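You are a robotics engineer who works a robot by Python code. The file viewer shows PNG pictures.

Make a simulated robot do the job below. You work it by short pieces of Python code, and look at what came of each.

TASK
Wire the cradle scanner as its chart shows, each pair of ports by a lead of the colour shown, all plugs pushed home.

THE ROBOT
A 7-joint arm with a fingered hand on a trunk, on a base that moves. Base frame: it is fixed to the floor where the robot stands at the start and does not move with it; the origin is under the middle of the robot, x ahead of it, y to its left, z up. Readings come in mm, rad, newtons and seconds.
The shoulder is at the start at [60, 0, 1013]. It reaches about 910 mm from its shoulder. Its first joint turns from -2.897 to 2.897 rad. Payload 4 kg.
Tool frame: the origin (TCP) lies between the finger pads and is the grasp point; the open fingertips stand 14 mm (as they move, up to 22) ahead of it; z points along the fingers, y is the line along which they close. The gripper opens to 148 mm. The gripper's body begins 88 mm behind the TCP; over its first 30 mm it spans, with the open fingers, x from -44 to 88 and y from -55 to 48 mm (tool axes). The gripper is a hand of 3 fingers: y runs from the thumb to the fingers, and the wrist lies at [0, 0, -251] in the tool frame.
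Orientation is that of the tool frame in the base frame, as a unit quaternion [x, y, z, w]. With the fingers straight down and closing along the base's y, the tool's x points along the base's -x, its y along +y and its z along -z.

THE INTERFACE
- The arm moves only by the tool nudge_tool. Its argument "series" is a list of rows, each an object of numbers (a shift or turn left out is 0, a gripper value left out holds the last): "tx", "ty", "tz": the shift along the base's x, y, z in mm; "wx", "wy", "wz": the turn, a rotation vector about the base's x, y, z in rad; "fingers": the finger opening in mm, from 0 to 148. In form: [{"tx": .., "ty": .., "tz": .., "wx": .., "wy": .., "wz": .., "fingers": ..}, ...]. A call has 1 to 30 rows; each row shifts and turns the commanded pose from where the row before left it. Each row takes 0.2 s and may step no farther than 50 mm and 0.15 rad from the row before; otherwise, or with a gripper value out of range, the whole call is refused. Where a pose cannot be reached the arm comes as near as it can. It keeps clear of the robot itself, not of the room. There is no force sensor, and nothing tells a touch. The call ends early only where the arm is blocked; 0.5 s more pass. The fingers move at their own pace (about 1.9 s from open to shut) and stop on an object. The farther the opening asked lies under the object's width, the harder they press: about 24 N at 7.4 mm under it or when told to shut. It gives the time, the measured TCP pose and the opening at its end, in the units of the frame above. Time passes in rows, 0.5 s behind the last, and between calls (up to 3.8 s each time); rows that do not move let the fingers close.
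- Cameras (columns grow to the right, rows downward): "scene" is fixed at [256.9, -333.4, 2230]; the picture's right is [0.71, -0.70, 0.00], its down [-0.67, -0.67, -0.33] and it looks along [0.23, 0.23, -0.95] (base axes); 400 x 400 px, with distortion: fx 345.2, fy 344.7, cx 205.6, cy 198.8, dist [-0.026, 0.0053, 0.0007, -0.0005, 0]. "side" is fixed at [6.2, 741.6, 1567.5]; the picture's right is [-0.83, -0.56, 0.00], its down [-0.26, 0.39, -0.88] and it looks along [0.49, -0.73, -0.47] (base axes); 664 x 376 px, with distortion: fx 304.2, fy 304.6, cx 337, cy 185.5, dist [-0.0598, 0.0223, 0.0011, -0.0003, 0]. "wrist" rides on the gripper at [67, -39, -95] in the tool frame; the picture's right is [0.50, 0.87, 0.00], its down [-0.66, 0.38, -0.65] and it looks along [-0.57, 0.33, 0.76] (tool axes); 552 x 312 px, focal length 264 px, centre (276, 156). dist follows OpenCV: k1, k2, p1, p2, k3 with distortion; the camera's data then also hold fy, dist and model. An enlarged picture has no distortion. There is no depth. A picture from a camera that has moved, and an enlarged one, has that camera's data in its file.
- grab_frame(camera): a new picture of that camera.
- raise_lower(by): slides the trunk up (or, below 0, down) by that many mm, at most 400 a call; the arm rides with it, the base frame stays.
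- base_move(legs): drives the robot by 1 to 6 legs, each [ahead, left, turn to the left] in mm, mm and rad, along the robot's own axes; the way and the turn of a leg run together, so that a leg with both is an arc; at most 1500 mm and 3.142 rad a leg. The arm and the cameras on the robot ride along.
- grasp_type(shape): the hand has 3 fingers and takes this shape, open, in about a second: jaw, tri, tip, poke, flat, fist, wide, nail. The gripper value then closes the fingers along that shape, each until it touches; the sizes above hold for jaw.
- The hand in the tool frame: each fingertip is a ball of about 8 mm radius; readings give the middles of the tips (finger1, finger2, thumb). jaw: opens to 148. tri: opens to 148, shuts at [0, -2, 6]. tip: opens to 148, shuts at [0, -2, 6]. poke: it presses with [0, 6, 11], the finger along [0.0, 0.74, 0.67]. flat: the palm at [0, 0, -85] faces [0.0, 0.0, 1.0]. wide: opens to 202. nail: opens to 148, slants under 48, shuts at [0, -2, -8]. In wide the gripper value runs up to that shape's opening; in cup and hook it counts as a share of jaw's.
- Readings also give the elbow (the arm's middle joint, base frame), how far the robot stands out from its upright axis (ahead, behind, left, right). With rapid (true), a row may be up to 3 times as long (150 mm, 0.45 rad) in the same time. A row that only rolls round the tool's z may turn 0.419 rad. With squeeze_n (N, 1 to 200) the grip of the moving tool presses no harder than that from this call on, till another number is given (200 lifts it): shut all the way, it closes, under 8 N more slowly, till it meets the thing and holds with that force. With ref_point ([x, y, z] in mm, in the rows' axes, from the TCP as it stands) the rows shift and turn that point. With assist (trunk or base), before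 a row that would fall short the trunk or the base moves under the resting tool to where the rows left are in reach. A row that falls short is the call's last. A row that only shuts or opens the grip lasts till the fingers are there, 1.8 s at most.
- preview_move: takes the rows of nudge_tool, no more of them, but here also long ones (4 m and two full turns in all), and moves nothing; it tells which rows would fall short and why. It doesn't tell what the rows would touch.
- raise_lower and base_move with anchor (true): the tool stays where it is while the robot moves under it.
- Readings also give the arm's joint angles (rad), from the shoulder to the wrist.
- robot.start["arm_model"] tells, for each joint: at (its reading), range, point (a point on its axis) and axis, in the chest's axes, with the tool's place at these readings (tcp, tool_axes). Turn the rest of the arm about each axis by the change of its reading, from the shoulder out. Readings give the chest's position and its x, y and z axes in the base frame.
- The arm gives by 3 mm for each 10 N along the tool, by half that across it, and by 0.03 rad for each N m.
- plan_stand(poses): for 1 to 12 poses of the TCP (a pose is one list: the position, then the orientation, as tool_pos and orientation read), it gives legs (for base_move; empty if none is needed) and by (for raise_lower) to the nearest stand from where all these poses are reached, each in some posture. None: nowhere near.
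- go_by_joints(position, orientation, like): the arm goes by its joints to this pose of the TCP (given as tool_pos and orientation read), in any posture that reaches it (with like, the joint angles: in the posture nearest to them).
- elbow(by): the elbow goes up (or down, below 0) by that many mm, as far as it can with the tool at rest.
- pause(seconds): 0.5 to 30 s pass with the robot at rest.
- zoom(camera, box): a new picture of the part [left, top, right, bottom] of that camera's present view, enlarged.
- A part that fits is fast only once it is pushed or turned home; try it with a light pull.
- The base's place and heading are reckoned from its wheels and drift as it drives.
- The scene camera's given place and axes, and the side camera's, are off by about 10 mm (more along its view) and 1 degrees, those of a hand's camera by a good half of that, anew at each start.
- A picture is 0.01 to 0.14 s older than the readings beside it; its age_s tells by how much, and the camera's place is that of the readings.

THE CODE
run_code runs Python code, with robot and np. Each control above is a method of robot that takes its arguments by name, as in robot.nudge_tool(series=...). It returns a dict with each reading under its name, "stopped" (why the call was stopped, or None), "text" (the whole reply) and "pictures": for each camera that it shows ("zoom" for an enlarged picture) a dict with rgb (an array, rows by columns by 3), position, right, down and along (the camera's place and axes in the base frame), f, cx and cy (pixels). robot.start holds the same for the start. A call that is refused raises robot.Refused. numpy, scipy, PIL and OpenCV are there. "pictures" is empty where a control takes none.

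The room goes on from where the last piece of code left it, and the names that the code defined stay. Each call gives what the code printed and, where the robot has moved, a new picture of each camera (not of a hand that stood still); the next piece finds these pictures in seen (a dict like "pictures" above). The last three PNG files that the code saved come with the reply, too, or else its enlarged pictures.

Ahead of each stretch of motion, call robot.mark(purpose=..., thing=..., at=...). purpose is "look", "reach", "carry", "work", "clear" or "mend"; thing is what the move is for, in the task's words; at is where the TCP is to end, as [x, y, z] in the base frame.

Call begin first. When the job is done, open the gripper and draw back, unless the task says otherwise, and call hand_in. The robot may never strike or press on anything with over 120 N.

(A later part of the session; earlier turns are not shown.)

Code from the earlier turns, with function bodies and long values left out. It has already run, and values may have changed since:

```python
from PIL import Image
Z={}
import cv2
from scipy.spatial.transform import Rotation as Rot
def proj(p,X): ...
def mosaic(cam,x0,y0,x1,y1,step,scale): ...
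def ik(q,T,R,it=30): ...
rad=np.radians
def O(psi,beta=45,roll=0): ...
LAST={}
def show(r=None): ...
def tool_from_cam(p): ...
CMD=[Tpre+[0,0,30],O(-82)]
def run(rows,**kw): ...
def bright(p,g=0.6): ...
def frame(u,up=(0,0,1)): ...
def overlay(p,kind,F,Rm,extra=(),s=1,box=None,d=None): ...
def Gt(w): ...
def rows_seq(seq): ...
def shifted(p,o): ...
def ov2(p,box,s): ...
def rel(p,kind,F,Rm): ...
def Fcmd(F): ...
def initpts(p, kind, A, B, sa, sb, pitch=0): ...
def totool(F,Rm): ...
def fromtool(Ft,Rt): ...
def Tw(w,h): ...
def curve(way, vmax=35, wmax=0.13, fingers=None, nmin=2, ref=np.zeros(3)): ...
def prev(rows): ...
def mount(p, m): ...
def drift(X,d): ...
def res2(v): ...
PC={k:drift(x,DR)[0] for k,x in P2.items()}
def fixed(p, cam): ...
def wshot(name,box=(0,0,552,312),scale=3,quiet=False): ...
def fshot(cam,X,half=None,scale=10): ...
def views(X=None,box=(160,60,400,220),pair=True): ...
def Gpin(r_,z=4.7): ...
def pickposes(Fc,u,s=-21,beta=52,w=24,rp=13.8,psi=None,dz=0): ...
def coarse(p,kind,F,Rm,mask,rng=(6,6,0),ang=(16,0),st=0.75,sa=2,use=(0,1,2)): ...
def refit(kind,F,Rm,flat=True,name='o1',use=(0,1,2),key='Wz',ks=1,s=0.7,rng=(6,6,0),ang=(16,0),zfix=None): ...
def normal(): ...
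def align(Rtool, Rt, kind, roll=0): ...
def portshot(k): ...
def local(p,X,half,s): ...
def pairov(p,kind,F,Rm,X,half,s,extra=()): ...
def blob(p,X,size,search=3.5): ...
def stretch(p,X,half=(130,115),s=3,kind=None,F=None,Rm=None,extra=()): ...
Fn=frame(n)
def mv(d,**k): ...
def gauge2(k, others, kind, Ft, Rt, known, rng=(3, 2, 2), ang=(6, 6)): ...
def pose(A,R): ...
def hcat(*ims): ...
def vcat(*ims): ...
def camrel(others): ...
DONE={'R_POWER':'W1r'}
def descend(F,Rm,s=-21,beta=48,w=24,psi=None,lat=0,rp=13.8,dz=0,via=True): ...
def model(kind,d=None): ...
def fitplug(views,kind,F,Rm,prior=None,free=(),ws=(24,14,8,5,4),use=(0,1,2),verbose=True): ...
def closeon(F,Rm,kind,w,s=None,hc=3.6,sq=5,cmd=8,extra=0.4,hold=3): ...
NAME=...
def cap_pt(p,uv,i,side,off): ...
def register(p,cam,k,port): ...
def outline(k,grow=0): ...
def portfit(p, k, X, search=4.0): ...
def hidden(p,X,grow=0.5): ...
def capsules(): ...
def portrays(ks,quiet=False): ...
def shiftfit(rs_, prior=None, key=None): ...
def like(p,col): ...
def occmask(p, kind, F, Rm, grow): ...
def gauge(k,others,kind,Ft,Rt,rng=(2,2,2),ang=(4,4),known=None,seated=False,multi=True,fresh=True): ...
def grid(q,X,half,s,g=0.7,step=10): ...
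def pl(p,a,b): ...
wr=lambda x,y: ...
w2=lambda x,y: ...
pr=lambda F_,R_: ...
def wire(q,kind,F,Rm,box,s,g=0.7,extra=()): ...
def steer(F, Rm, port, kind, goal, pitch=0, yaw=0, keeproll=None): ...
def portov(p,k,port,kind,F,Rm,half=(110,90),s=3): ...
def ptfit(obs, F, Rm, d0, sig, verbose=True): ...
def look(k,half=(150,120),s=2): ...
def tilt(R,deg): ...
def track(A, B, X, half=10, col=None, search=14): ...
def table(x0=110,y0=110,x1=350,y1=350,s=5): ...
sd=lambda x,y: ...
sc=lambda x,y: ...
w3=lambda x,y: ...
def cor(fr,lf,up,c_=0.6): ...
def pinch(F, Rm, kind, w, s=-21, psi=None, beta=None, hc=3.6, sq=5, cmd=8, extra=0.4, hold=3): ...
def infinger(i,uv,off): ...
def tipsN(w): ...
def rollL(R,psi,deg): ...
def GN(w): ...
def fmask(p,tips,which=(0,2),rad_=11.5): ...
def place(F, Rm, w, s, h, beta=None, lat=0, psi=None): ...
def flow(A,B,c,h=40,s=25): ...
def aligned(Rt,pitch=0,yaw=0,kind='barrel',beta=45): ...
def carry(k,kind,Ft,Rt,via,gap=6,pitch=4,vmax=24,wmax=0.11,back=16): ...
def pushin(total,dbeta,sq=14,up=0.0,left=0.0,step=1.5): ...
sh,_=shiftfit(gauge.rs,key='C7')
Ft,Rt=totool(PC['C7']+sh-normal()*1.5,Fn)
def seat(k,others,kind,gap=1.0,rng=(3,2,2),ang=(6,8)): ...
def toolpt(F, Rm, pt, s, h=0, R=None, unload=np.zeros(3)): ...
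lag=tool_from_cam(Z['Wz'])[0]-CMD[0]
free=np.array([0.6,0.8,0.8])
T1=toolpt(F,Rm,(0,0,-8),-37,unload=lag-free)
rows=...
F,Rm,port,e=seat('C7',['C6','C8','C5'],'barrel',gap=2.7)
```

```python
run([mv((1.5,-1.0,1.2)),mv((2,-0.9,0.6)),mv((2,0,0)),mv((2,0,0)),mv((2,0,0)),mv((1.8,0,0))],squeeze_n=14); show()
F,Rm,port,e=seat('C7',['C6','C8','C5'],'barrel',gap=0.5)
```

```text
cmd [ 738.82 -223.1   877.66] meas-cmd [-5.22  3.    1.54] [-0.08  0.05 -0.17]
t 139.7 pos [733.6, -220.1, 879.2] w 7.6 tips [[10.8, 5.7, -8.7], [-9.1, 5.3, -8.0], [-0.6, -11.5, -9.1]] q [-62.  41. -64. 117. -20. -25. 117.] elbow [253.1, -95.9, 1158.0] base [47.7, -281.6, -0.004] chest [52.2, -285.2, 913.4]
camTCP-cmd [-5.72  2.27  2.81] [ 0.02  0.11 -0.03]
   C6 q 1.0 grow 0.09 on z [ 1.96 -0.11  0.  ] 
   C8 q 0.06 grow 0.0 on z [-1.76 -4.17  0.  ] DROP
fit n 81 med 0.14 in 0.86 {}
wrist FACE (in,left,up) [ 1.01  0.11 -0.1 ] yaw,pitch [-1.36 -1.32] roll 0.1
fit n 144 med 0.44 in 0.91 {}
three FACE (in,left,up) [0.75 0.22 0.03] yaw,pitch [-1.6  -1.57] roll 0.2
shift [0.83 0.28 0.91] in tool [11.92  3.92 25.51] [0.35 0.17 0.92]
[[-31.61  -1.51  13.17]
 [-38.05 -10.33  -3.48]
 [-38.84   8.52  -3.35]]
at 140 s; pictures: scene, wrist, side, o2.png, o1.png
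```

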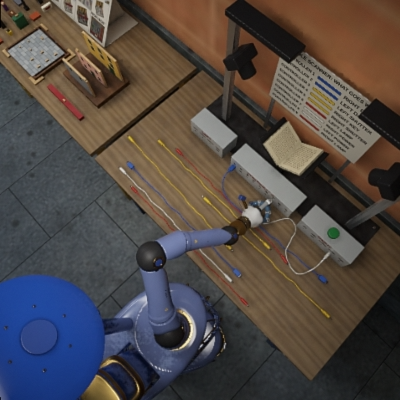

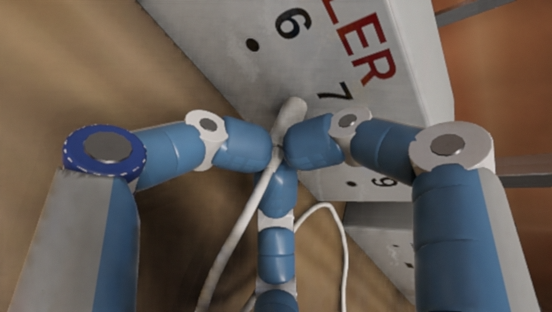

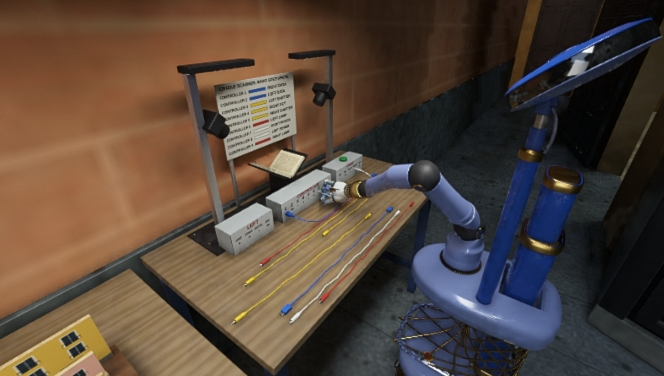

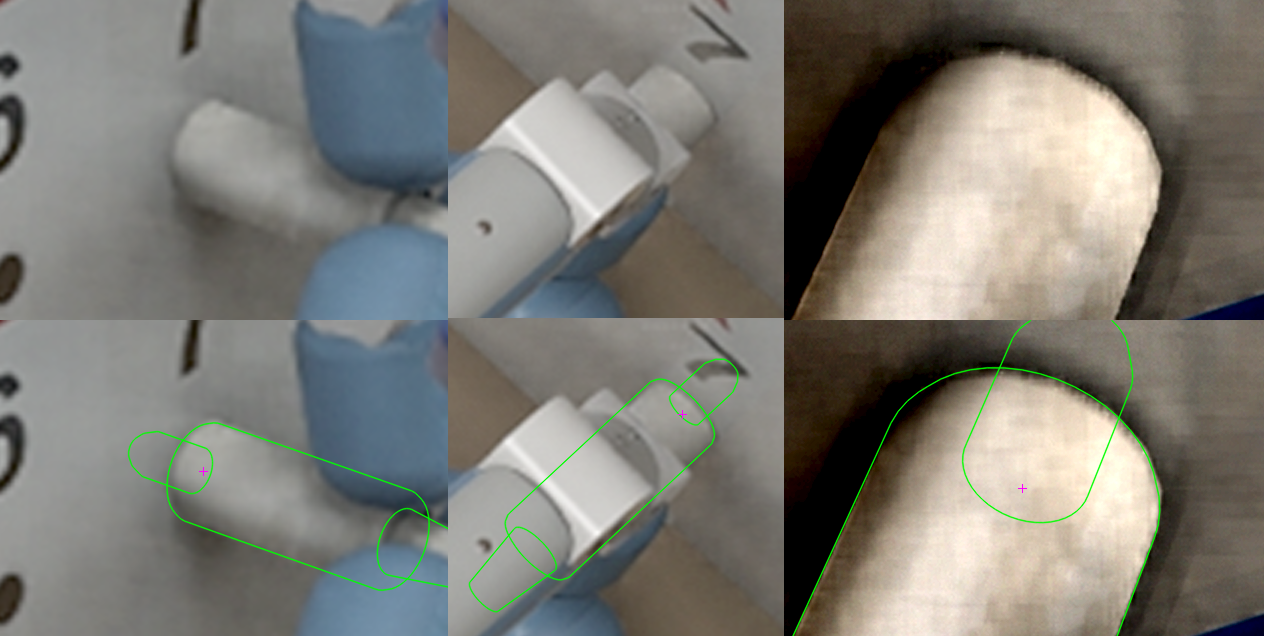

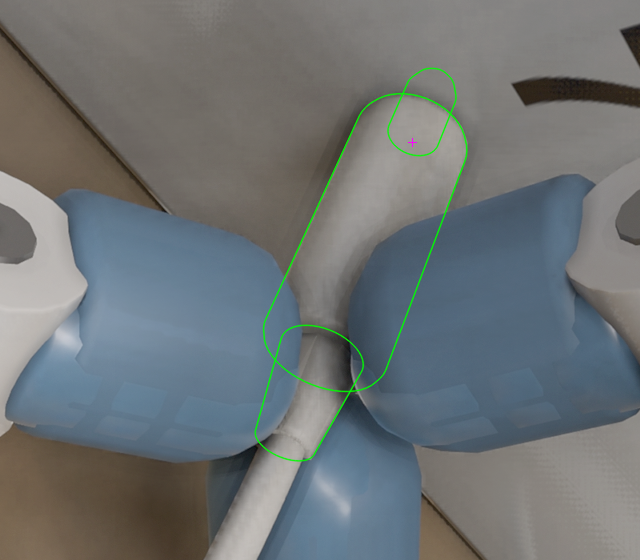

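```python
robot.mark(purpose='work',thing='light pull on the white plug in port 7',at=(CMD[0]-normal()*8).tolist())
run([mv((-3,0.8,0.5)),mv((-3,0.8,0.5)),mv((-2.3,0,0))]); show()
F,Rm,port,e=seat('C7',['C6','C8','C5'],'barrel',gap=0.0,rng=None); table()
```

```text
cmd [ 730.55 -221.38  878.66] meas-cmd [0.45 1.68 0.54] [-0.02 -0.01  0.  ]
t 141.0 pos [731.0, -219.7, 879.2] w 4.1 tips [[11.1, 7.1, -7.1], [-8.5, 5.2, -8.5], [-0.2, -9.8, -7.7]] q [-62.  41. -65. 118. -20. -25. 116.] elbow [249.5, -95.3, 1158.4] base [47.9, -281.6, -0.004] chest [54.5, -285.3, 912.5]
camTCP-cmd [2.09 2.13 0.35] [ 0.03 -0.03 -0.06]
   C6 q 1.0 grow 0.05 on z [0.3  1.37 0.  ] 
   C8 q 0.44 grow 0.15 on z [ 7.34 -2.85  0.  ] DROP
fit n 82 med 0.3 in 0.84 {}
wrist FACE (in,left,up) [ 2.17 -0.02 -0.75] yaw,pitch [0.99 2.38] roll 0.0
fit n 140 med 0.51 in 0.88 {}
three FACE (in,left,up) [ 1.8   0.15 -0.54] yaw,pitch [0.41 1.79] roll 0.1
shift [ 0.4   1.33 -0.09] in tool [11.95  4.55 26.6 ] [0.41 0.16 0.9 ]
[[-30.16  -0.99  15.24]
 [-39.84  -7.97  -0.49]
 [-38.04   9.1   -0.56]]
at 141 s; pictures: scene, wrist, side, o2.png, o1.png, o3.png
```

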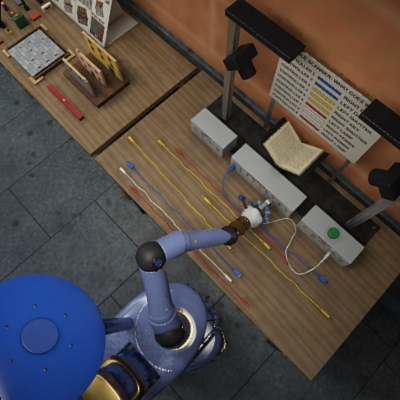

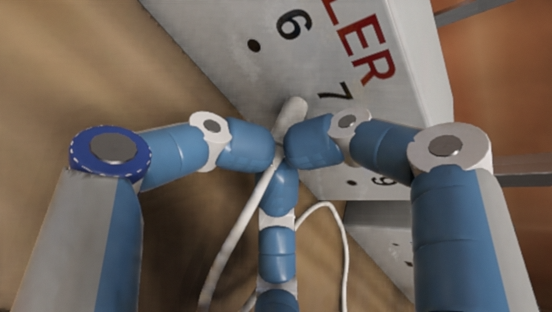

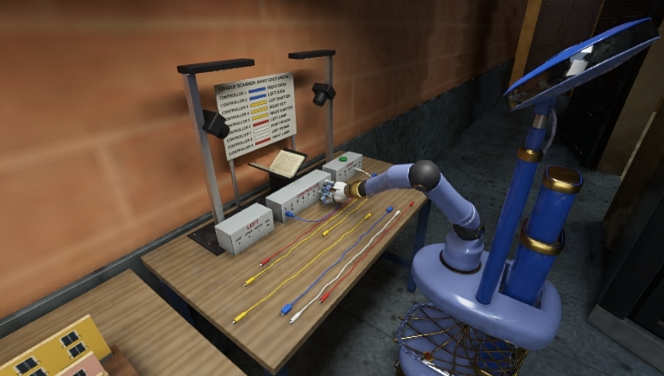

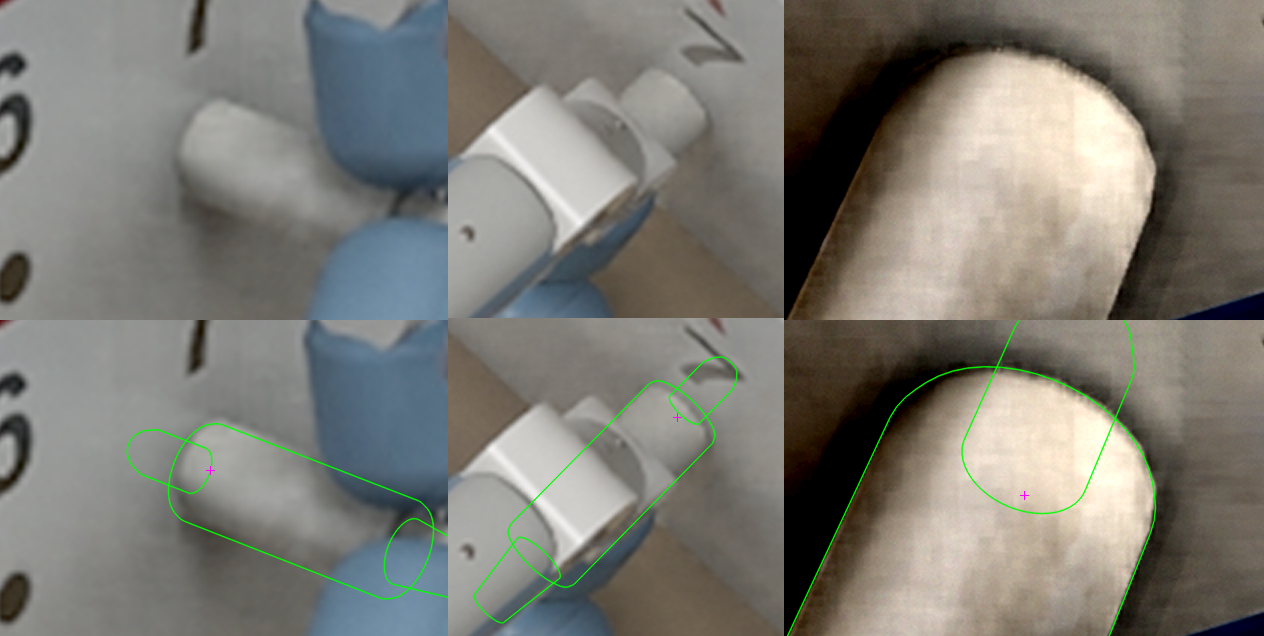

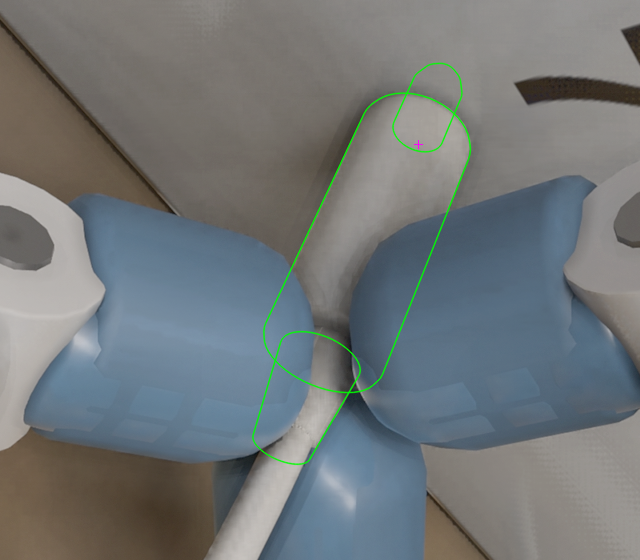

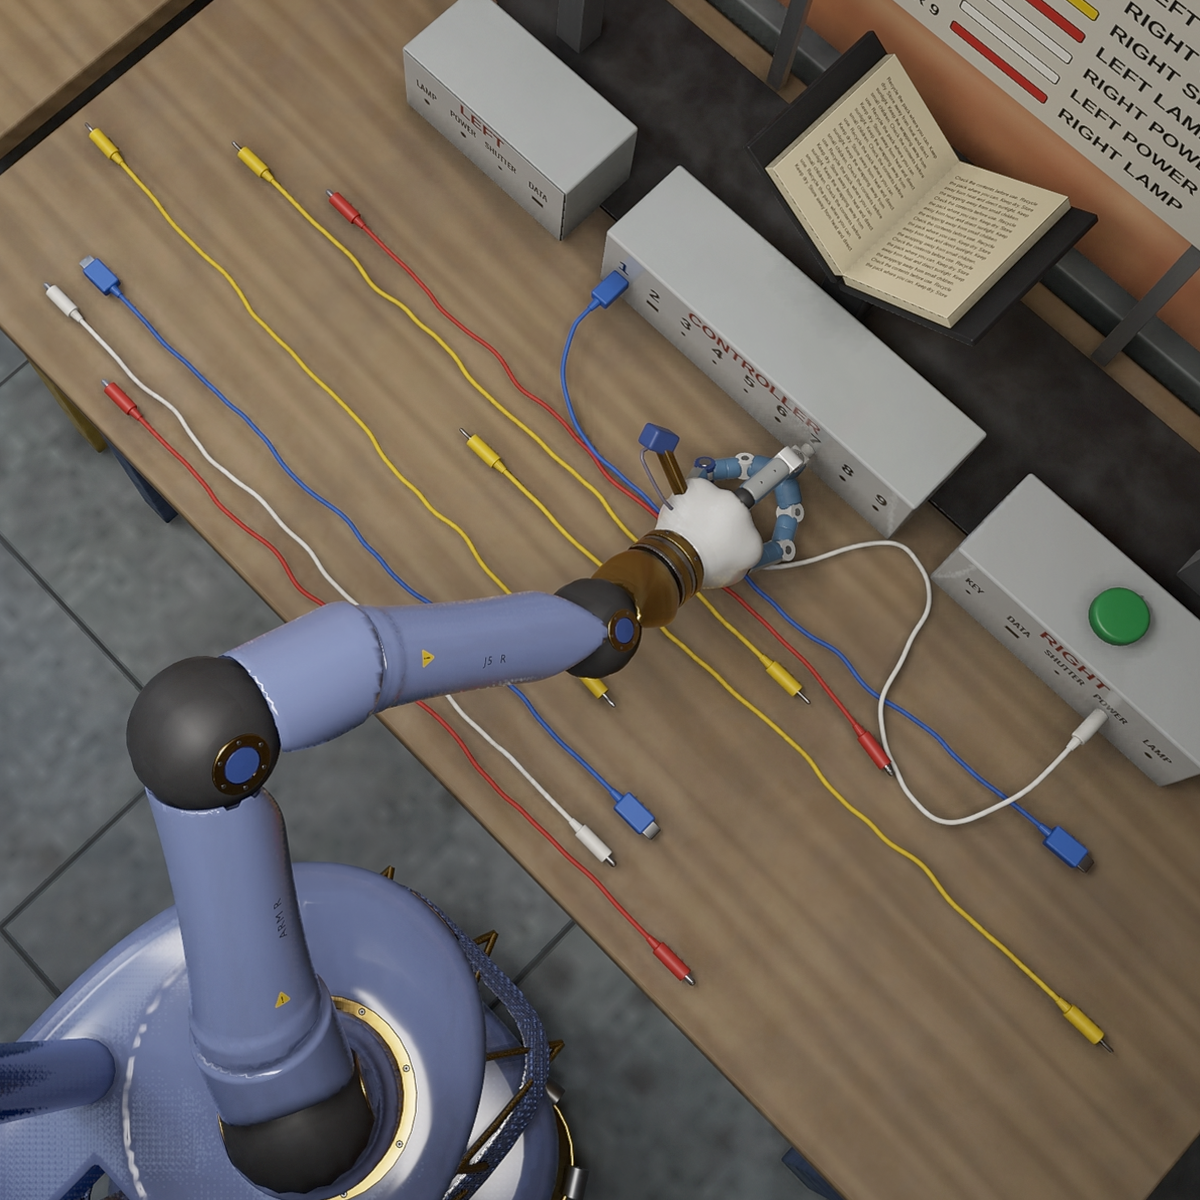

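```python
DONE['C7']='W1l'
def topmap(x0,x1,y0,y1,ppm=4,z=844,name='o3',scale=8,marks=()):
    b0=fixed(robot.start['pictures']['scene'],'scene'); cs=proj(b0,np.array([[x,y,z] for x in(x0,x1) for y in(y0,y1)],float))
    lo=np.clip(np.floor(cs.min(0))-4,0,400).astype(int); hi=np.clip(np.ceil(cs.max(0))+4,0,400).astype(int)
    q=fixed(mosaic('scene',lo[0],lo[1],hi[0],hi[1],(66,66),scale),'scene'); Z['T']=q
    ys=np.arange(y1,y0,-1/ppm); xs=np.arange(x1,x0,-1/ppm); Y,X=np.meshgrid(ys,xs); uv=proj(q,np.c_[X.ravel(),Y.ravel(),np.full(X.size,z)]).astype(np.float32).reshape(X.shape+(2,))
    im=np.ascontiguousarray(cv2.remap(bright(q,0.8)['rgb'],uv[...,0],uv[...,1],cv2.INTER_CUBIC)); st=20 if ppm>=3 else 50
    for x in range(int(np.ceil(x0/st))*st,x1,st):
        cv2.putText(im,str(x),(2,int((x1-x)*ppm)+4),0,0.42,(0,255,255),1)
        for y in range(int(np.ceil(y0/st))*st,y1,st): cv2.circle(im,(int((y1-y)*ppm),int((x1-x)*ppm)),1,(0,255,255),-1)
    for y in range(int(np.ceil(y0/st))*st,y1,st): cv2.putText(im,str(y),(int((y1-y)*ppm)-16,12),0,0.42,(0,255,255),1)
    for m in marks: cv2.circle(im,(int((y1-m[1])*ppm),int((x1-m[0])*ppm)),int(m[2]*ppm),(255,0,255),1,cv2.LINE_AA)
    Image.fromarray(im).save(name+'.png'); return q
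q=topmap(520,780,-640,-280,ppm=3.5)
def scenefit(kind,F0,psi,q=None):
    q=q or Z['T']; u=np.array([np.cos(rad(psi)),np.sin(rad(psi)),0]); F0=np.r_[F0[:2],845.6]; Rm=frame(u); m=np.zeros(q['rgb'].shape[:2],np.uint8)
    F,Rm=coarse(q,kind,F0,Rm,m,(7,7,0),(14,0),use=(0,2))
    F,Rm=fitplug([(q,m,0.35)],kind,F,Rm,prior=lambda F,R:[R[2,0]*300,R[2,1]*300*(kind=='usb'),(F[2]-845.6)*5],ws=(12,8,6),use=(0,2))
    print('F',F,'psi',np.degrees(np.arctan2(Rm[1,0],Rm[0,0])).round(1)); return F,Rm
```

```text
at 141 s; pictures: o3.png
```

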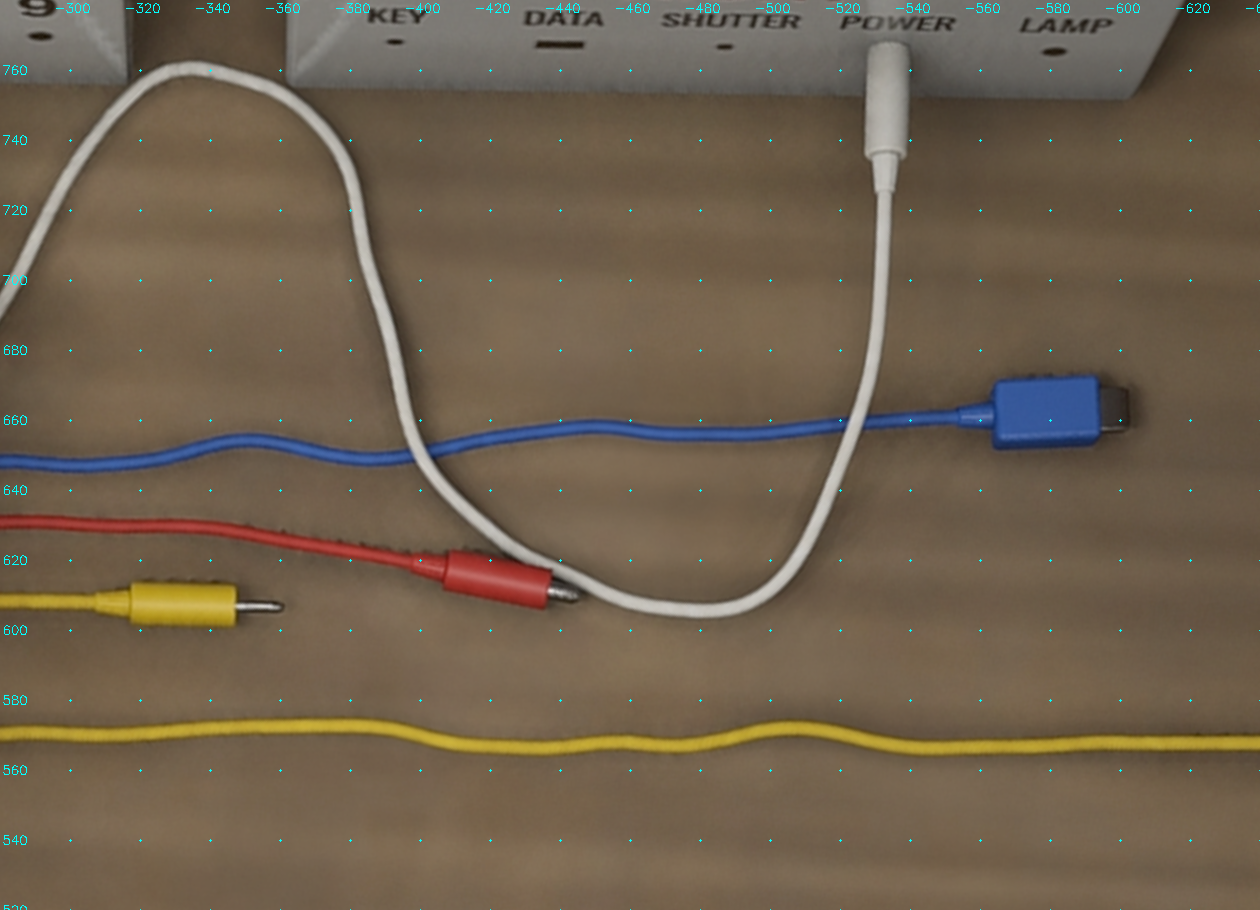

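```python
Fy,Ry=scenefit('jack',np.array([607,-347.]),-90)
Image.fromarray(overlay(Z['T'],'jack',Fy,Ry,s=4,box=local(Z['T'],Fy-Ry[:,0]*10,(80,80),4))).save('o1.png')
def heading(Rm): return np.degrees(np.arctan2(Rm[1,0],Rm[0,0]))
def hover(F,Rm,w=24,h=17,s=-29,lat=2,beta=32):
    Rh=O(heading(Rm),beta); G=F+Rm[:,0]*s+Rm[:,1]*lat; G[2]=845.6+h; return G-Rh@GN(w),Rh
def simq(rows):
    # joint angles along rows by my own model (least joint motion)
    q=np.array(LAST['joint angles']); C=np.array(LAST['chest position']); A=np.array(LAST['chest axes']).T; T,R=CMD[0].copy(),CMD[1].copy(); out=[]
    for w in rows:
        T=T+[w.get('tx',0),w.get('ty',0),w.get('tz',0)]; R=Rot.from_rotvec([w.get('wx',0),w.get('wy',0),w.get('wz',0)]).as_matrix()@R
        q,e_=ik(q,A.T@(T-C),A.T@R); out.append(np.degrees(q))
    return np.array(out)
Th,Rh=hover(Fy,Ry); n=normal(); T0,R0=CMD[0].copy(),CMD[1].copy()
way=[(T0-n*12+[0,0,22],tilt(R0,-6)),(np.array([665,-265,915.]),O(-35,42)),(Th+[5,8,26],O(-82,33)),(Th,Rh)]
rows=curve(way,vmax=32,wmax=0.135); print(len(rows)); prev(rows); print(simq(rows).round(0))
print([np.degrees(j['range']).round(0).tolist() for j in robot.start['arm_model']['joints']] if 'joints' in robot.start['arm_model'] else robot.start['arm_model'])
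```

```text
fit n 74 med 0.29 in 1.0 {}
F [ 606.62 -347.17  845.59] psi -91.3
14
preview: every row is in reach
fingertips at the last pose, as now bent (base frame): [[608.0, -336.0, 874.0], [601.0, -321.0, 865.0], [617.0, -322.0, 865.0]]
[[-62.  33. -63. 117. -27. -18. 117.]
 [-62.  27. -60. 115. -30.  -5. 119.]
 [-63.  25. -59. 112. -29.   6. 121.]
 [-62.  23. -56. 110. -27.  17. 121.]
 [-60.  23. -54. 106. -23.  26. 121.]
 [-58.  24. -53. 103. -20.  34. 122.]
 [-58.  25. -54. 101. -18.  39. 126.]
 [-58.  27. -55.  99. -16.  44. 130.]
 [-57.  29. -56.  97. -13.  49. 133.]
 [-55.  31. -56.  94. -10.  54. 137.]
 [-53.  34. -56.  92.  -7.  58. 140.]
 [-50.  36. -56.  89.  -4.  63. 143.]
 [-47.  39. -56.  87.  -1.  66. 147.]
 [-46.  41. -56.  87.   1.  66. 149.]]
{'at': [-0.00489, -0.29758, -1.02678, 2.17102, -0.27943, 1.14319, -2.45411], 'range': [[-2.86234, 2.86234], [-1.46608, 2.05949], [-2.56563, 2.56563], [0.03491, 2.56563], [-2.86234, 2.86234], [-2.00713, 2.00713], [-3.00197, 3.00197]], 'point': [[60.0, 0.0, -161.7], [60.1, 0.0, 0.2], [30.4, -0.2, 96.7], [-20.4, -31.6, 327.5], [40.8, -122.1, 316.6], [167.8, -276.7, 225.3], [167.8, -276.7, 155.3]], 'axis': [[-0.0001, 0.0, -1.0], [-0.0049, 1.0, 0.0], [-0.2932, -0.0014, 0.9561], [0.8155, 0.5216, 0.2509], [0.5774, -0.7033, -0.4147], [0.7729, 0.6346, -0.0001], [-0.0001, -0.0001, -1.0]], 'slides': [False, False, False, False, False, False, False], 'tcp': [167.7, -276.7, -25.3], 'tool_axes': [[-1.0, 0.0001, 0.0001], [0.0001, 1.0, -0.0001], [-0.0001, -0.0001, -1.0]]}
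at 141 s; pictures: scene, wrist, side, o1.png
```

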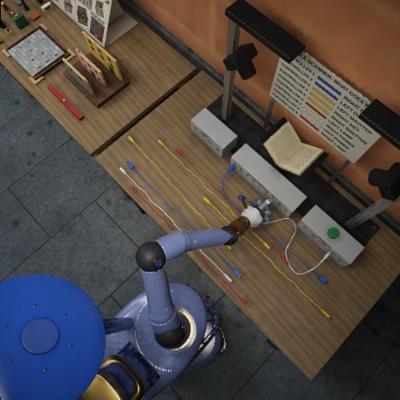

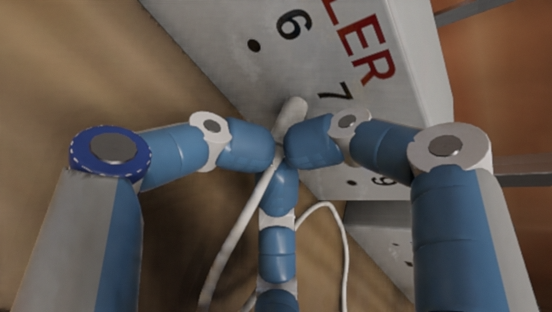

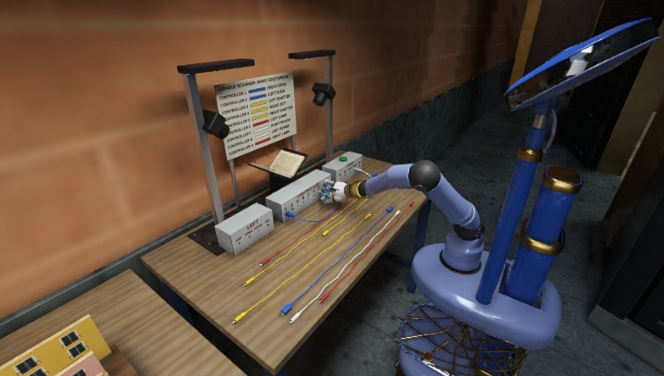

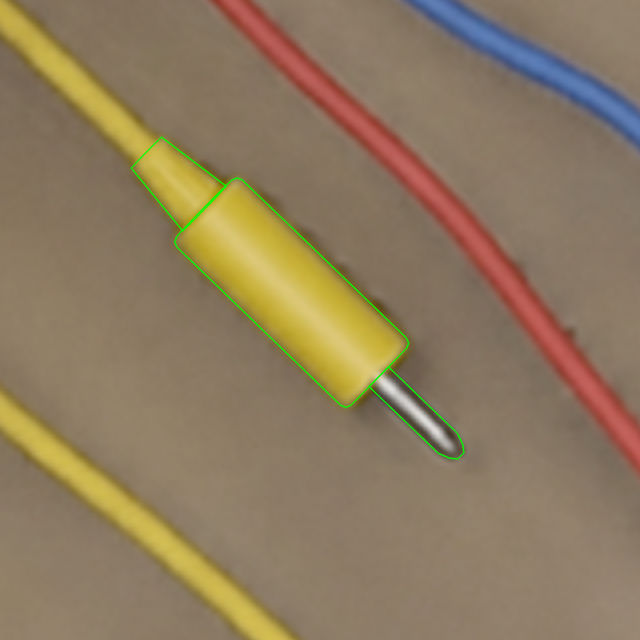

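```python
robot.mark(purpose='clear',thing='white lead plug in port 7',at=(T0-n*12+[0,0,22]).tolist())
run([dict(fingers=24)])
robot.mark(purpose='reach',thing='yellow lead, right-hand plug',at=Th.tolist())
run(rows); show(); p=wshot('Wz',(160,60,400,220),6); F,Rm=refit('jack',Fy,Ry,rng=(5,5,0),ang=(4,0))
```

```text
cmd [ 730.55 -221.38  878.66] meas-cmd [0.45 1.98 0.04] [ 0.08  0.05 -0.2 ]
cmd [ 608.99 -330.57  860.64] meas-cmd [0.71 2.57 0.56] [-0.11  0.09 -0.45]
t 145.3 pos [609.7, -328.0, 861.2] w 24.1 tips [[18.2, 10.3, -8.0], [-17.9, 10.3, -8.4], [-0.1, -20.2, -8.5]] q [-46.  42. -56.  86.   2.  67. 149.] elbow [301.9, -135.2, 1150.4] base [47.8, -281.6, -0.004] chest [54.5, -285.2, 912.6]
camTCP-cmd [0.82 2.42 1.24] [-0.1   0.05 -0.34]
fit n 145 med 0.18 in 0.92 {}
F [ 609.82 -346.32  845.33] u [-0.03 -1.   -0.  ] psi -91.6
[[ -4.79  -0.33  34.43]
 [-31.46 -18.37  18.1 ]
 [-31.34  16.95  18.25]]
at 145 s; pictures: scene, wrist, side, o1.png
```

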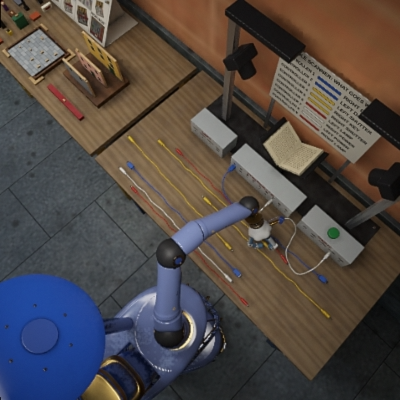

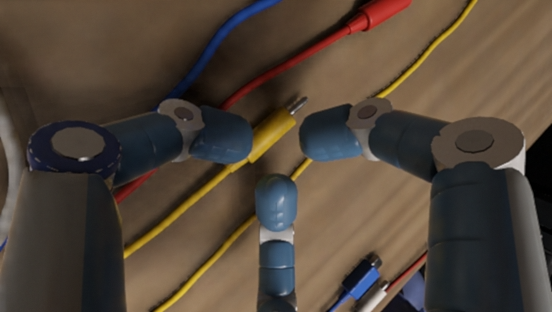

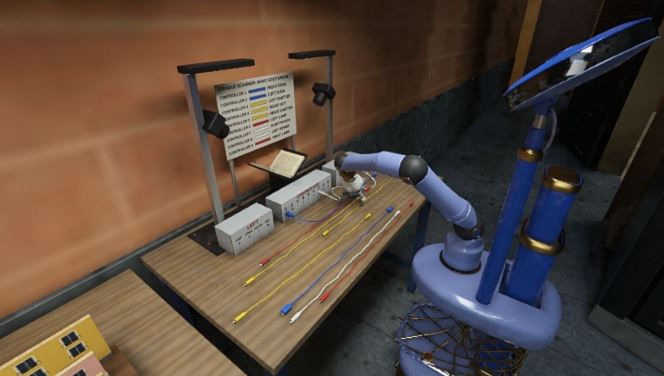

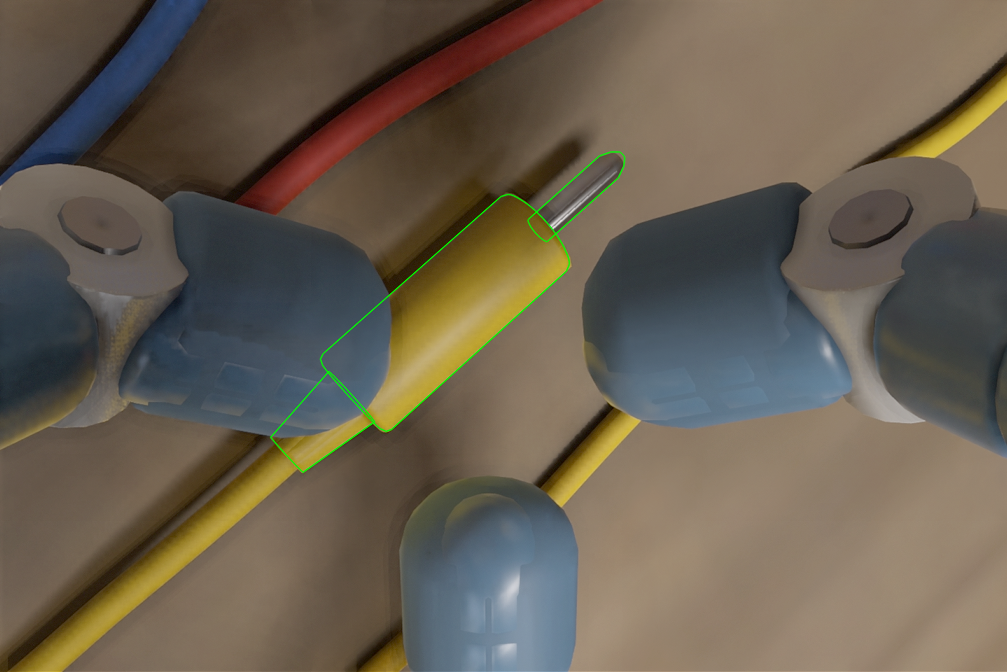

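```python
def pick(F,Rm,kind,w=24,s=-25,rake=0,press=2.6,cmd=9,sq=5,hrake=9.5,beta=32,close=True,hc=4.5):
    rp=17.3 if kind=='usb' else 14.2; r0=np.linalg.norm(tipsN(w)[2][:2]); lead=(r0-rp)/2*np.cos(rad(beta)); rise=(r0-rp)/2*np.sin(rad(beta))
    P=lambda h,lat:place(F,Rm,w,s-lead,h,beta=beta,lat=lat)
    fg=w if abs(LAST['width']-w)>2.5 else None
    if rake:
        slack=np.sign(rake)*(r0-rp)*0.866; way=[P(hrake,0),P(hrake-1,rake+slack),P(hc+0.5,rake)]
        rows=curve(way[:1],vmax=7,fingers=fg); run_=rows
        T,R=way[0]; k=max(2,int(abs(rake+slack)/5+.5)); seq=[(T+(way[1][0]-T)*(i+1)/k,R,None) for i in range(k)]+[(way[2][0],R,None)]
        old=CMD[:]; CMD[0],CMD[1]=T,R; rows+=rows_seq(seq); CMD[0],CMD[1]=old
    else:
        T,R=P(hc+0.5,0); rows=curve([(T+[0,0,4],R),(T,R)],vmax=7,fingers=fg)
    rows+=[dict(tz=-press*0.6),dict(tz=-press*0.4-0.5)]
    if close: rows+=[dict(tz=-rise*0.2,fingers=cmd),dict(tz=-rise*0.2),dict(tz=0.),dict(tz=0.)]
    run(rows,squeeze_n=sq); show(); wshot('Wz',(160,60,400,220),6)
    return refit(kind,F+Rm[:,1]*rake,Rm,flat=True,rng=(3,4,1),ang=(8,0))
F,Rm=pick(F,Rm,'jack',w=24,rake=-7)
```

```text
cmd [ 602.41 -333.92  843.61] meas-cmd [0.89 2.22 2.99] [-0.08 -0.27 -0.23]
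t 148.6 pos [603.3, -331.7, 846.6] w 12.1 tips [[8.0, 4.6, -11.9], [-10.9, 8.3, -9.3], [-0.3, -14.4, -9.1]] q [-47.  42. -56.  89.   2.  64. 149.] elbow [298.9, -133.8, 1150.8] base [47.8, -281.6, -0.004] chest [54.3, -285.1, 912.6]
camTCP-cmd [0.75 2.73 3.76] [ 0.01 -0.2  -0.3 ]
fit n 140 med 0.39 in 0.86 {}
F [ 603.15 -346.73  844.75] u [-0.01 -1.   -0.  ] psi -90.8
[[-14.02  -0.27  17.58]
 [-25.11 -12.74   7.63]
 [-26.53  12.24   6.42]]
at 149 s; pictures: scene, wrist, side, o1.png
```

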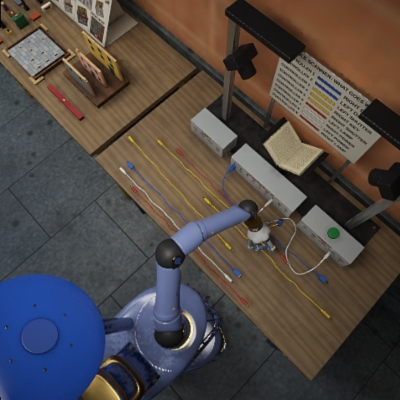

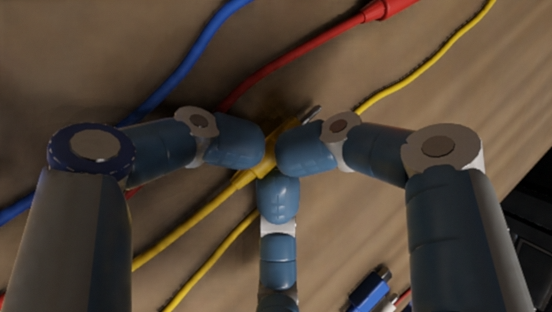

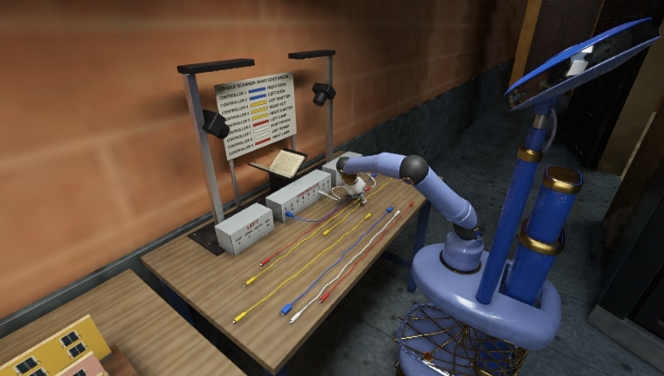

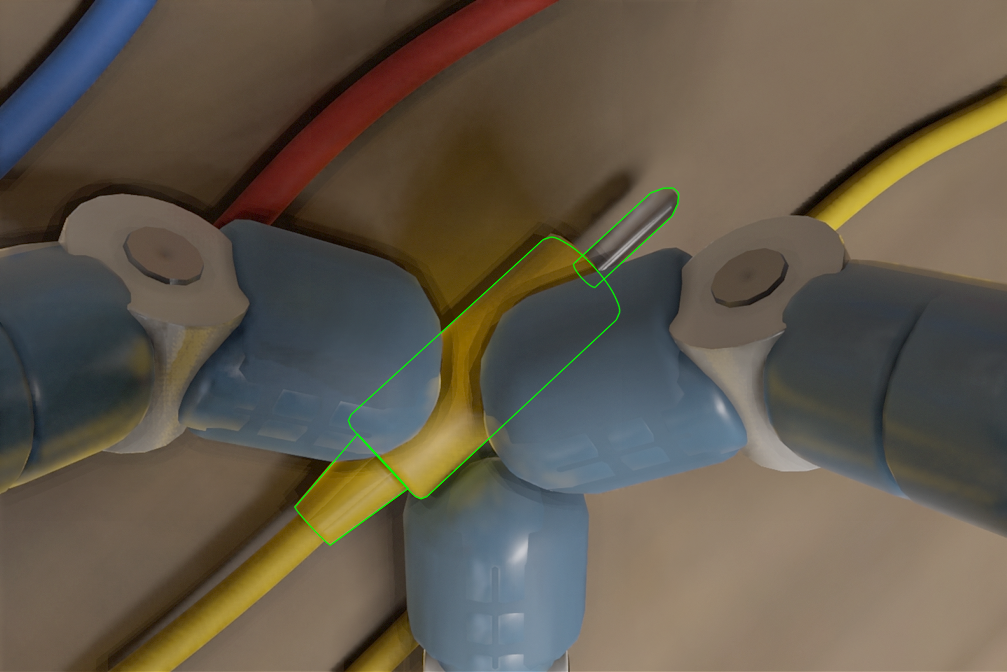

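```python
THING='yellow lead plug'; Ft,Rt=totool(F,Rm)
robot.mark(purpose='carry',thing=THING+' to '+NAME['C3'],at=(PC['C3']+[-38,0,2]).tolist())
def lift(kind,F,Rm,rows=None):
    Ft,Rt=totool(F,Rm)
    run(rows or [dict(tz=3.),dict(tz=7.),dict(tz=7.)]); show(); wshot('Wz',(160,60,400,220),6); F,Rm=refit(kind,*fromtool(Ft,Rt),flat=False,rng=(3,3,3),ang=(8,14))
    Ft2,Rt2=totool(F,Rm); print('in hand',(Ft2-Ft)@Rt,np.degrees(Rt2[:,0]@Rt)[1:]); return F,Rm
F,Rm=lift('jack',F,Rm)
```

```text
cmd [ 602.41 -333.92  860.61] meas-cmd [0.99 1.32 2.09] [-0.23 -0.04 -0.19]
t 149.7 pos [603.4, -332.6, 862.7] w 10.4 tips [[6.8, 3.4, -9.8], [-11.2, 8.1, -8.1], [0.6, -13.5, -8.1]] q [-47.  41. -57.  88.   2.  66. 149.] elbow [295.7, -133.0, 1154.4] base [47.8, -281.6, -0.004] chest [54.6, -285.3, 912.6]
camTCP-cmd [0.22 0.55 1.53] [-0.12 -0.01 -0.26]
fit n 134 med 0.46 in 0.86 {}
F [ 604.28 -349.51  857.62] u [ 0.03 -0.99 -0.12] psi -88.3
[[-16.8   -0.79  14.97]
 [-26.76 -13.26   5.25]
 [-25.85  11.34   5.07]]
in hand [ 0.57  1.67 -1.92] [ 2.48 -6.79]
at 150 s; pictures: scene, wrist, side, o1.png
```

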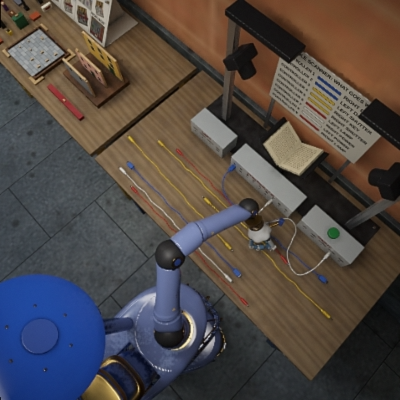

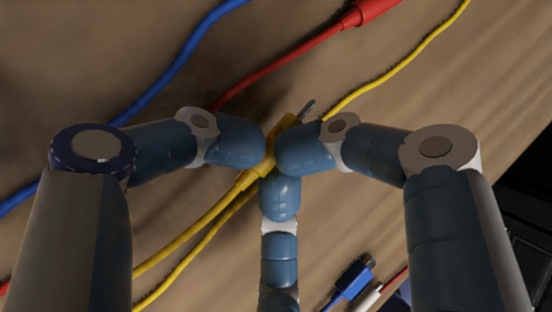

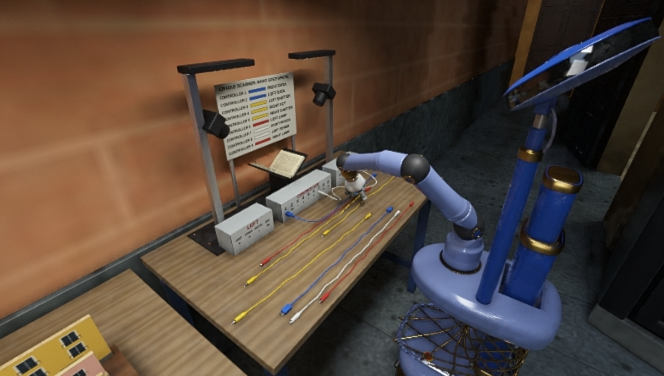

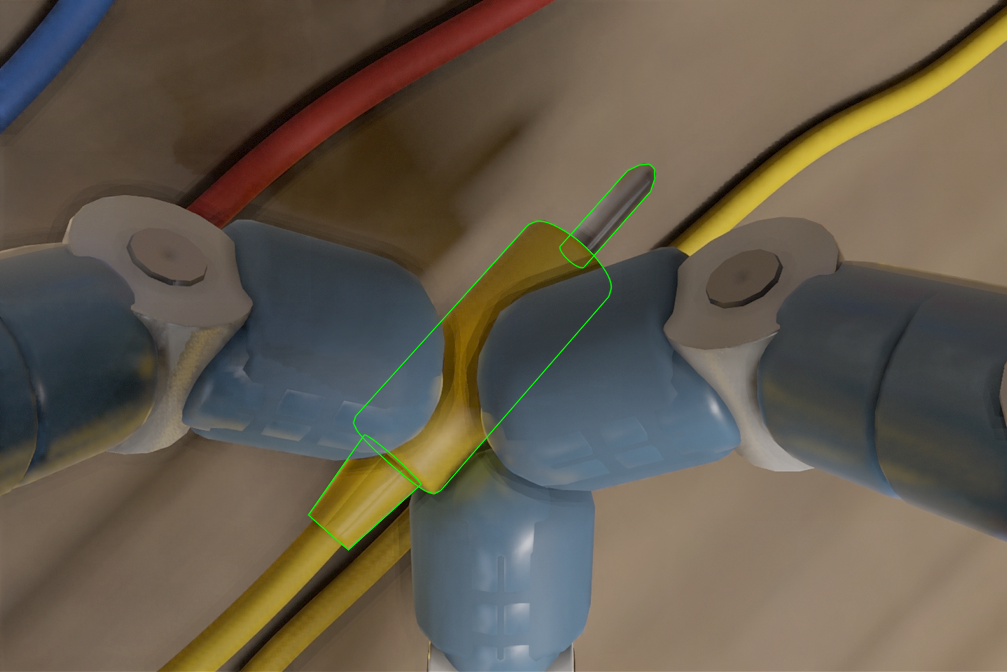

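```python
Ft,Rt=totool(F,Rm)
carry('C3','jack',Ft,Rt,via=lambda Rg:[((630,-335,890),O(-62,36)),((675,-215,905),O(-22,40))],pitch=2,vmax=28,wmax=0.12); show()
F,Rm,port,e=gauge('C3',['C2','C4','C5'],'jack',Ft,Rt,rng=(2,2,3),ang=(8,10))
```

```text
18 rows
cmd [725.39 -77.88 881.74] meas-cmd [ 0.81  2.08 -0.04] [ 0.28 -0.01 -0.21]
t 153.8 pos [726.2, -75.8, 881.7] w 9.5 tips [[6.8, 3.4, -9.8], [-10.1, 8.1, -8.1], [0.5, -12.7, -8.9]] q [-48.  32. -30.  88.  -8.  27.  97.] elbow [264.3, -143.9, 1179.3] base [47.8, -281.6, -0.004] chest [54.5, -285.2, 912.6]
camTCP-cmd [0.21 2.49 0.37] [ 0.17  0.07 -0.27]
   C3 q 1.0 grow 0.09 on z [1.64 1.31 0.  ] 
   C2 q 1.0 grow -0.02 on z [1.52 0.91 0.  ] 
   C4 q 0.22 grow 0.22 on z [-0.03  4.63  0.  ] DROP
   C5 q 0.41 grow -0.1 on z [ 2.54 -3.19  0.  ] DROP
fit n 138 med 0.53 in 0.87 {}
wrist TIP (in,left,up) [-8.22  4.87  1.16] yaw,pitch [5.51 2.7 ] roll -0.9
fit n 166 med 0.51 in 0.88 {}
three TIP (in,left,up) [-8.15  4.55  0.66] yaw,pitch [4.93 1.83] roll -0.8
shift [ 2.37  0.51 -1.14] in tool [11.1   2.3  12.97] [0.74 0.26 0.62]
[[-17.04  -0.64  15.73]
 [-27.25 -11.8    6.69]
 [-25.32  11.47   6.53]]
at 154 s; pictures: scene, wrist, side, o2.png, o1.png
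```

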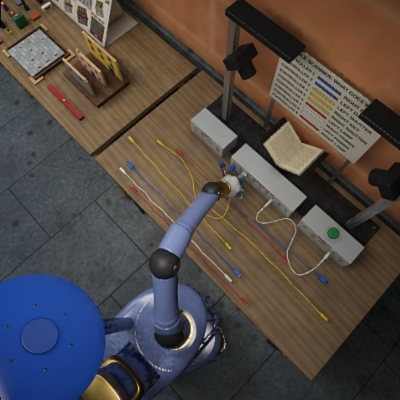

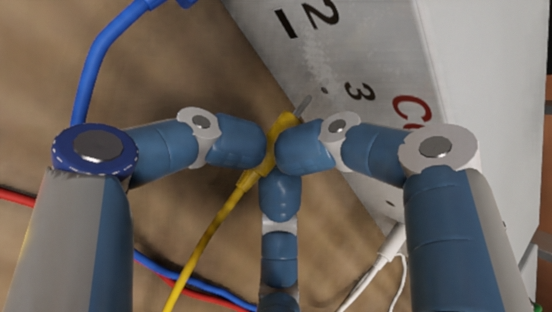

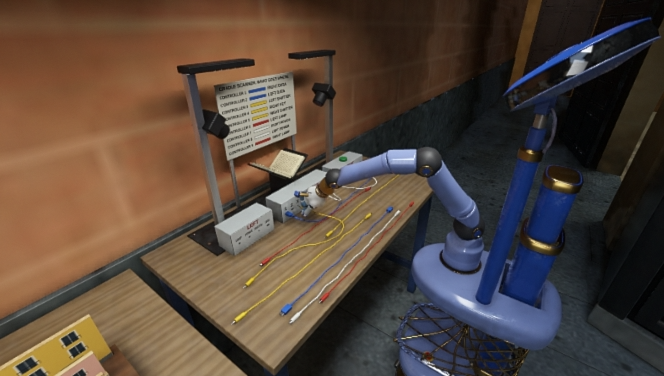

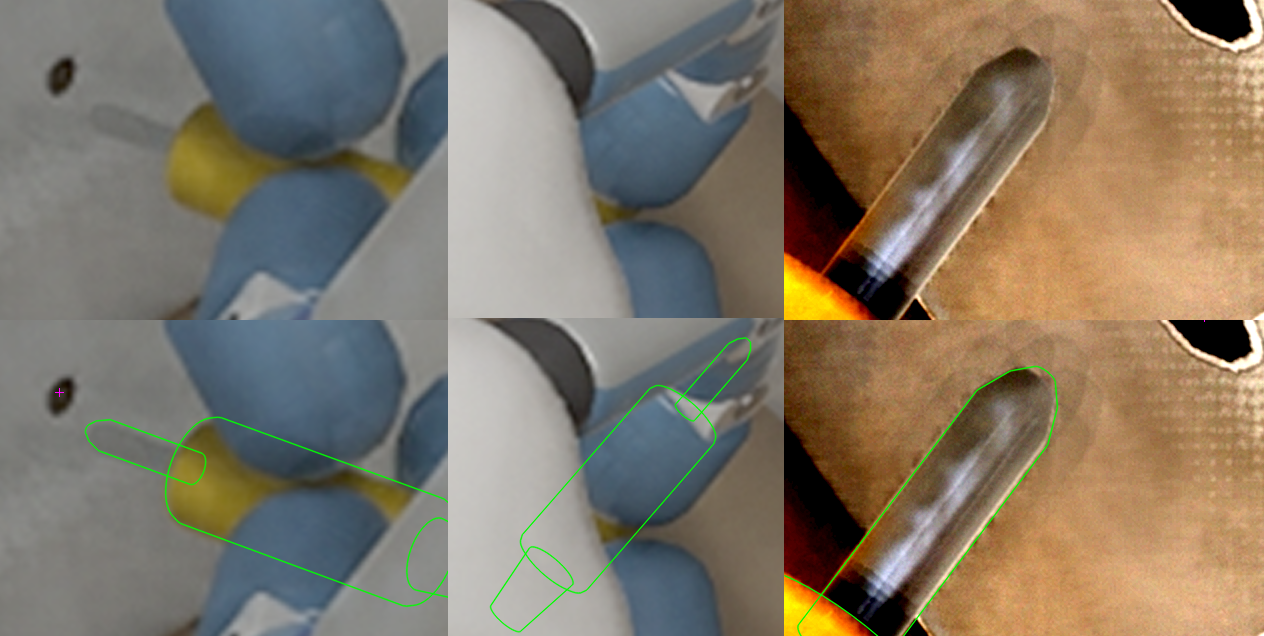

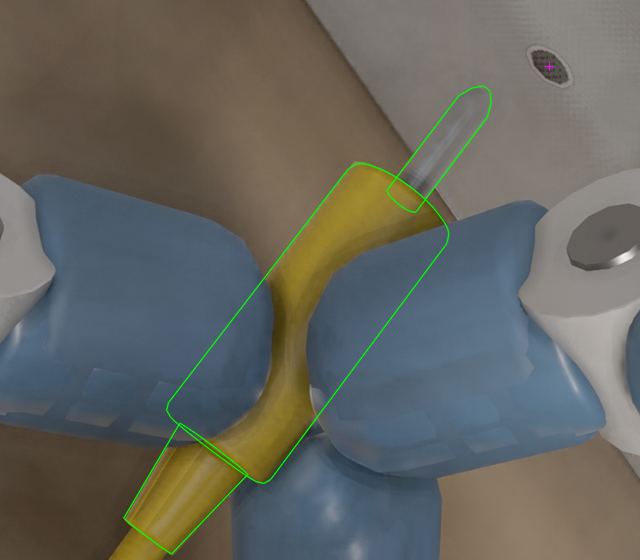

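```python
def enter(k,others,kind,F,Rm,port,depth=4.5,pitch=2.5,bias=(0,0,0),stand=2.2):
    F=F+Fn@np.array(bias,float); Ft,Rt=totool(F,Rm)
    P_,R_,tip_t=steer(F,Rm,port,kind,(-stand,0,0),pitch=pitch)
    robot.mark(purpose='work',thing=THING+' into '+NAME[k],at=(P_-R_@tip_t+normal()*(stand+depth)).tolist())
    m=max(2,int(np.ceil((stand+depth-1)/2)))
    run(curve([(P_,R_)],vmax=4.5,wmax=0.05,ref=tip_t)+[mv((1,0,0))]+[mv(((stand+depth-1)/m,0,0))]*m); show()
    return gauge(k,others,kind,Ft,Rt,rng=(3,2,2),ang=(6,8),seated=True)
F,Rm,port,e=enter('C3',['C2','C4','C5'],'jack',F,Rm,port,depth=5,bias=(-0.2,0.15,0.3))
```

```text
cmd [738.45 -80.19 880.42] meas-cmd [-1.35  0.19  1.28] [-0.15 -0.21 -0.07]
t 155.7 pos [737.1, -80.0, 881.7] w 9.5 tips [[6.8, 3.4, -9.8], [-11.0, 7.6, -8.9], [0.5, -12.7, -8.9]] q [-50.  36. -34.  85.  -8.  29. 102.] elbow [272.8, -127.4, 1171.1] base [47.8, -281.6, -0.004] chest [54.5, -285.3, 912.6]
camTCP-cmd [-2.26  1.09  1.38] [-0.15 -0.27 -0.22]
   C2 q 0.95 grow -0.02 on z [0.88 1.42 0.  ] 
   C4 q 0.47 grow -0.02 on z [-6.51  1.83  0.  ] DROP
   C5 q 1.0 grow 0.03 on z [1.04 1.06 0.  ] 
fit n 93 med 0.45 in 0.92 {}
wrist FACE (in,left,up) [-10.31  -1.15  -0.74] yaw,pitch [4.03 4.61] roll -1.0
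fit n 104 med 0.47 in 0.91 {}
three FACE (in,left,up) [-10.3   -1.18  -0.78] yaw,pitch [3.99 4.53] roll -1.0
shift [0.81 1.49 0.25] in tool [11.4   1.   12.11] [0.78 0.21 0.59]
[[-16.03  -0.82  15.79]
 [-28.51 -11.07   7.16]
 [-23.74  11.77   6.75]]
at 156 s; pictures: scene, wrist, side, o2.png, o1.png
```

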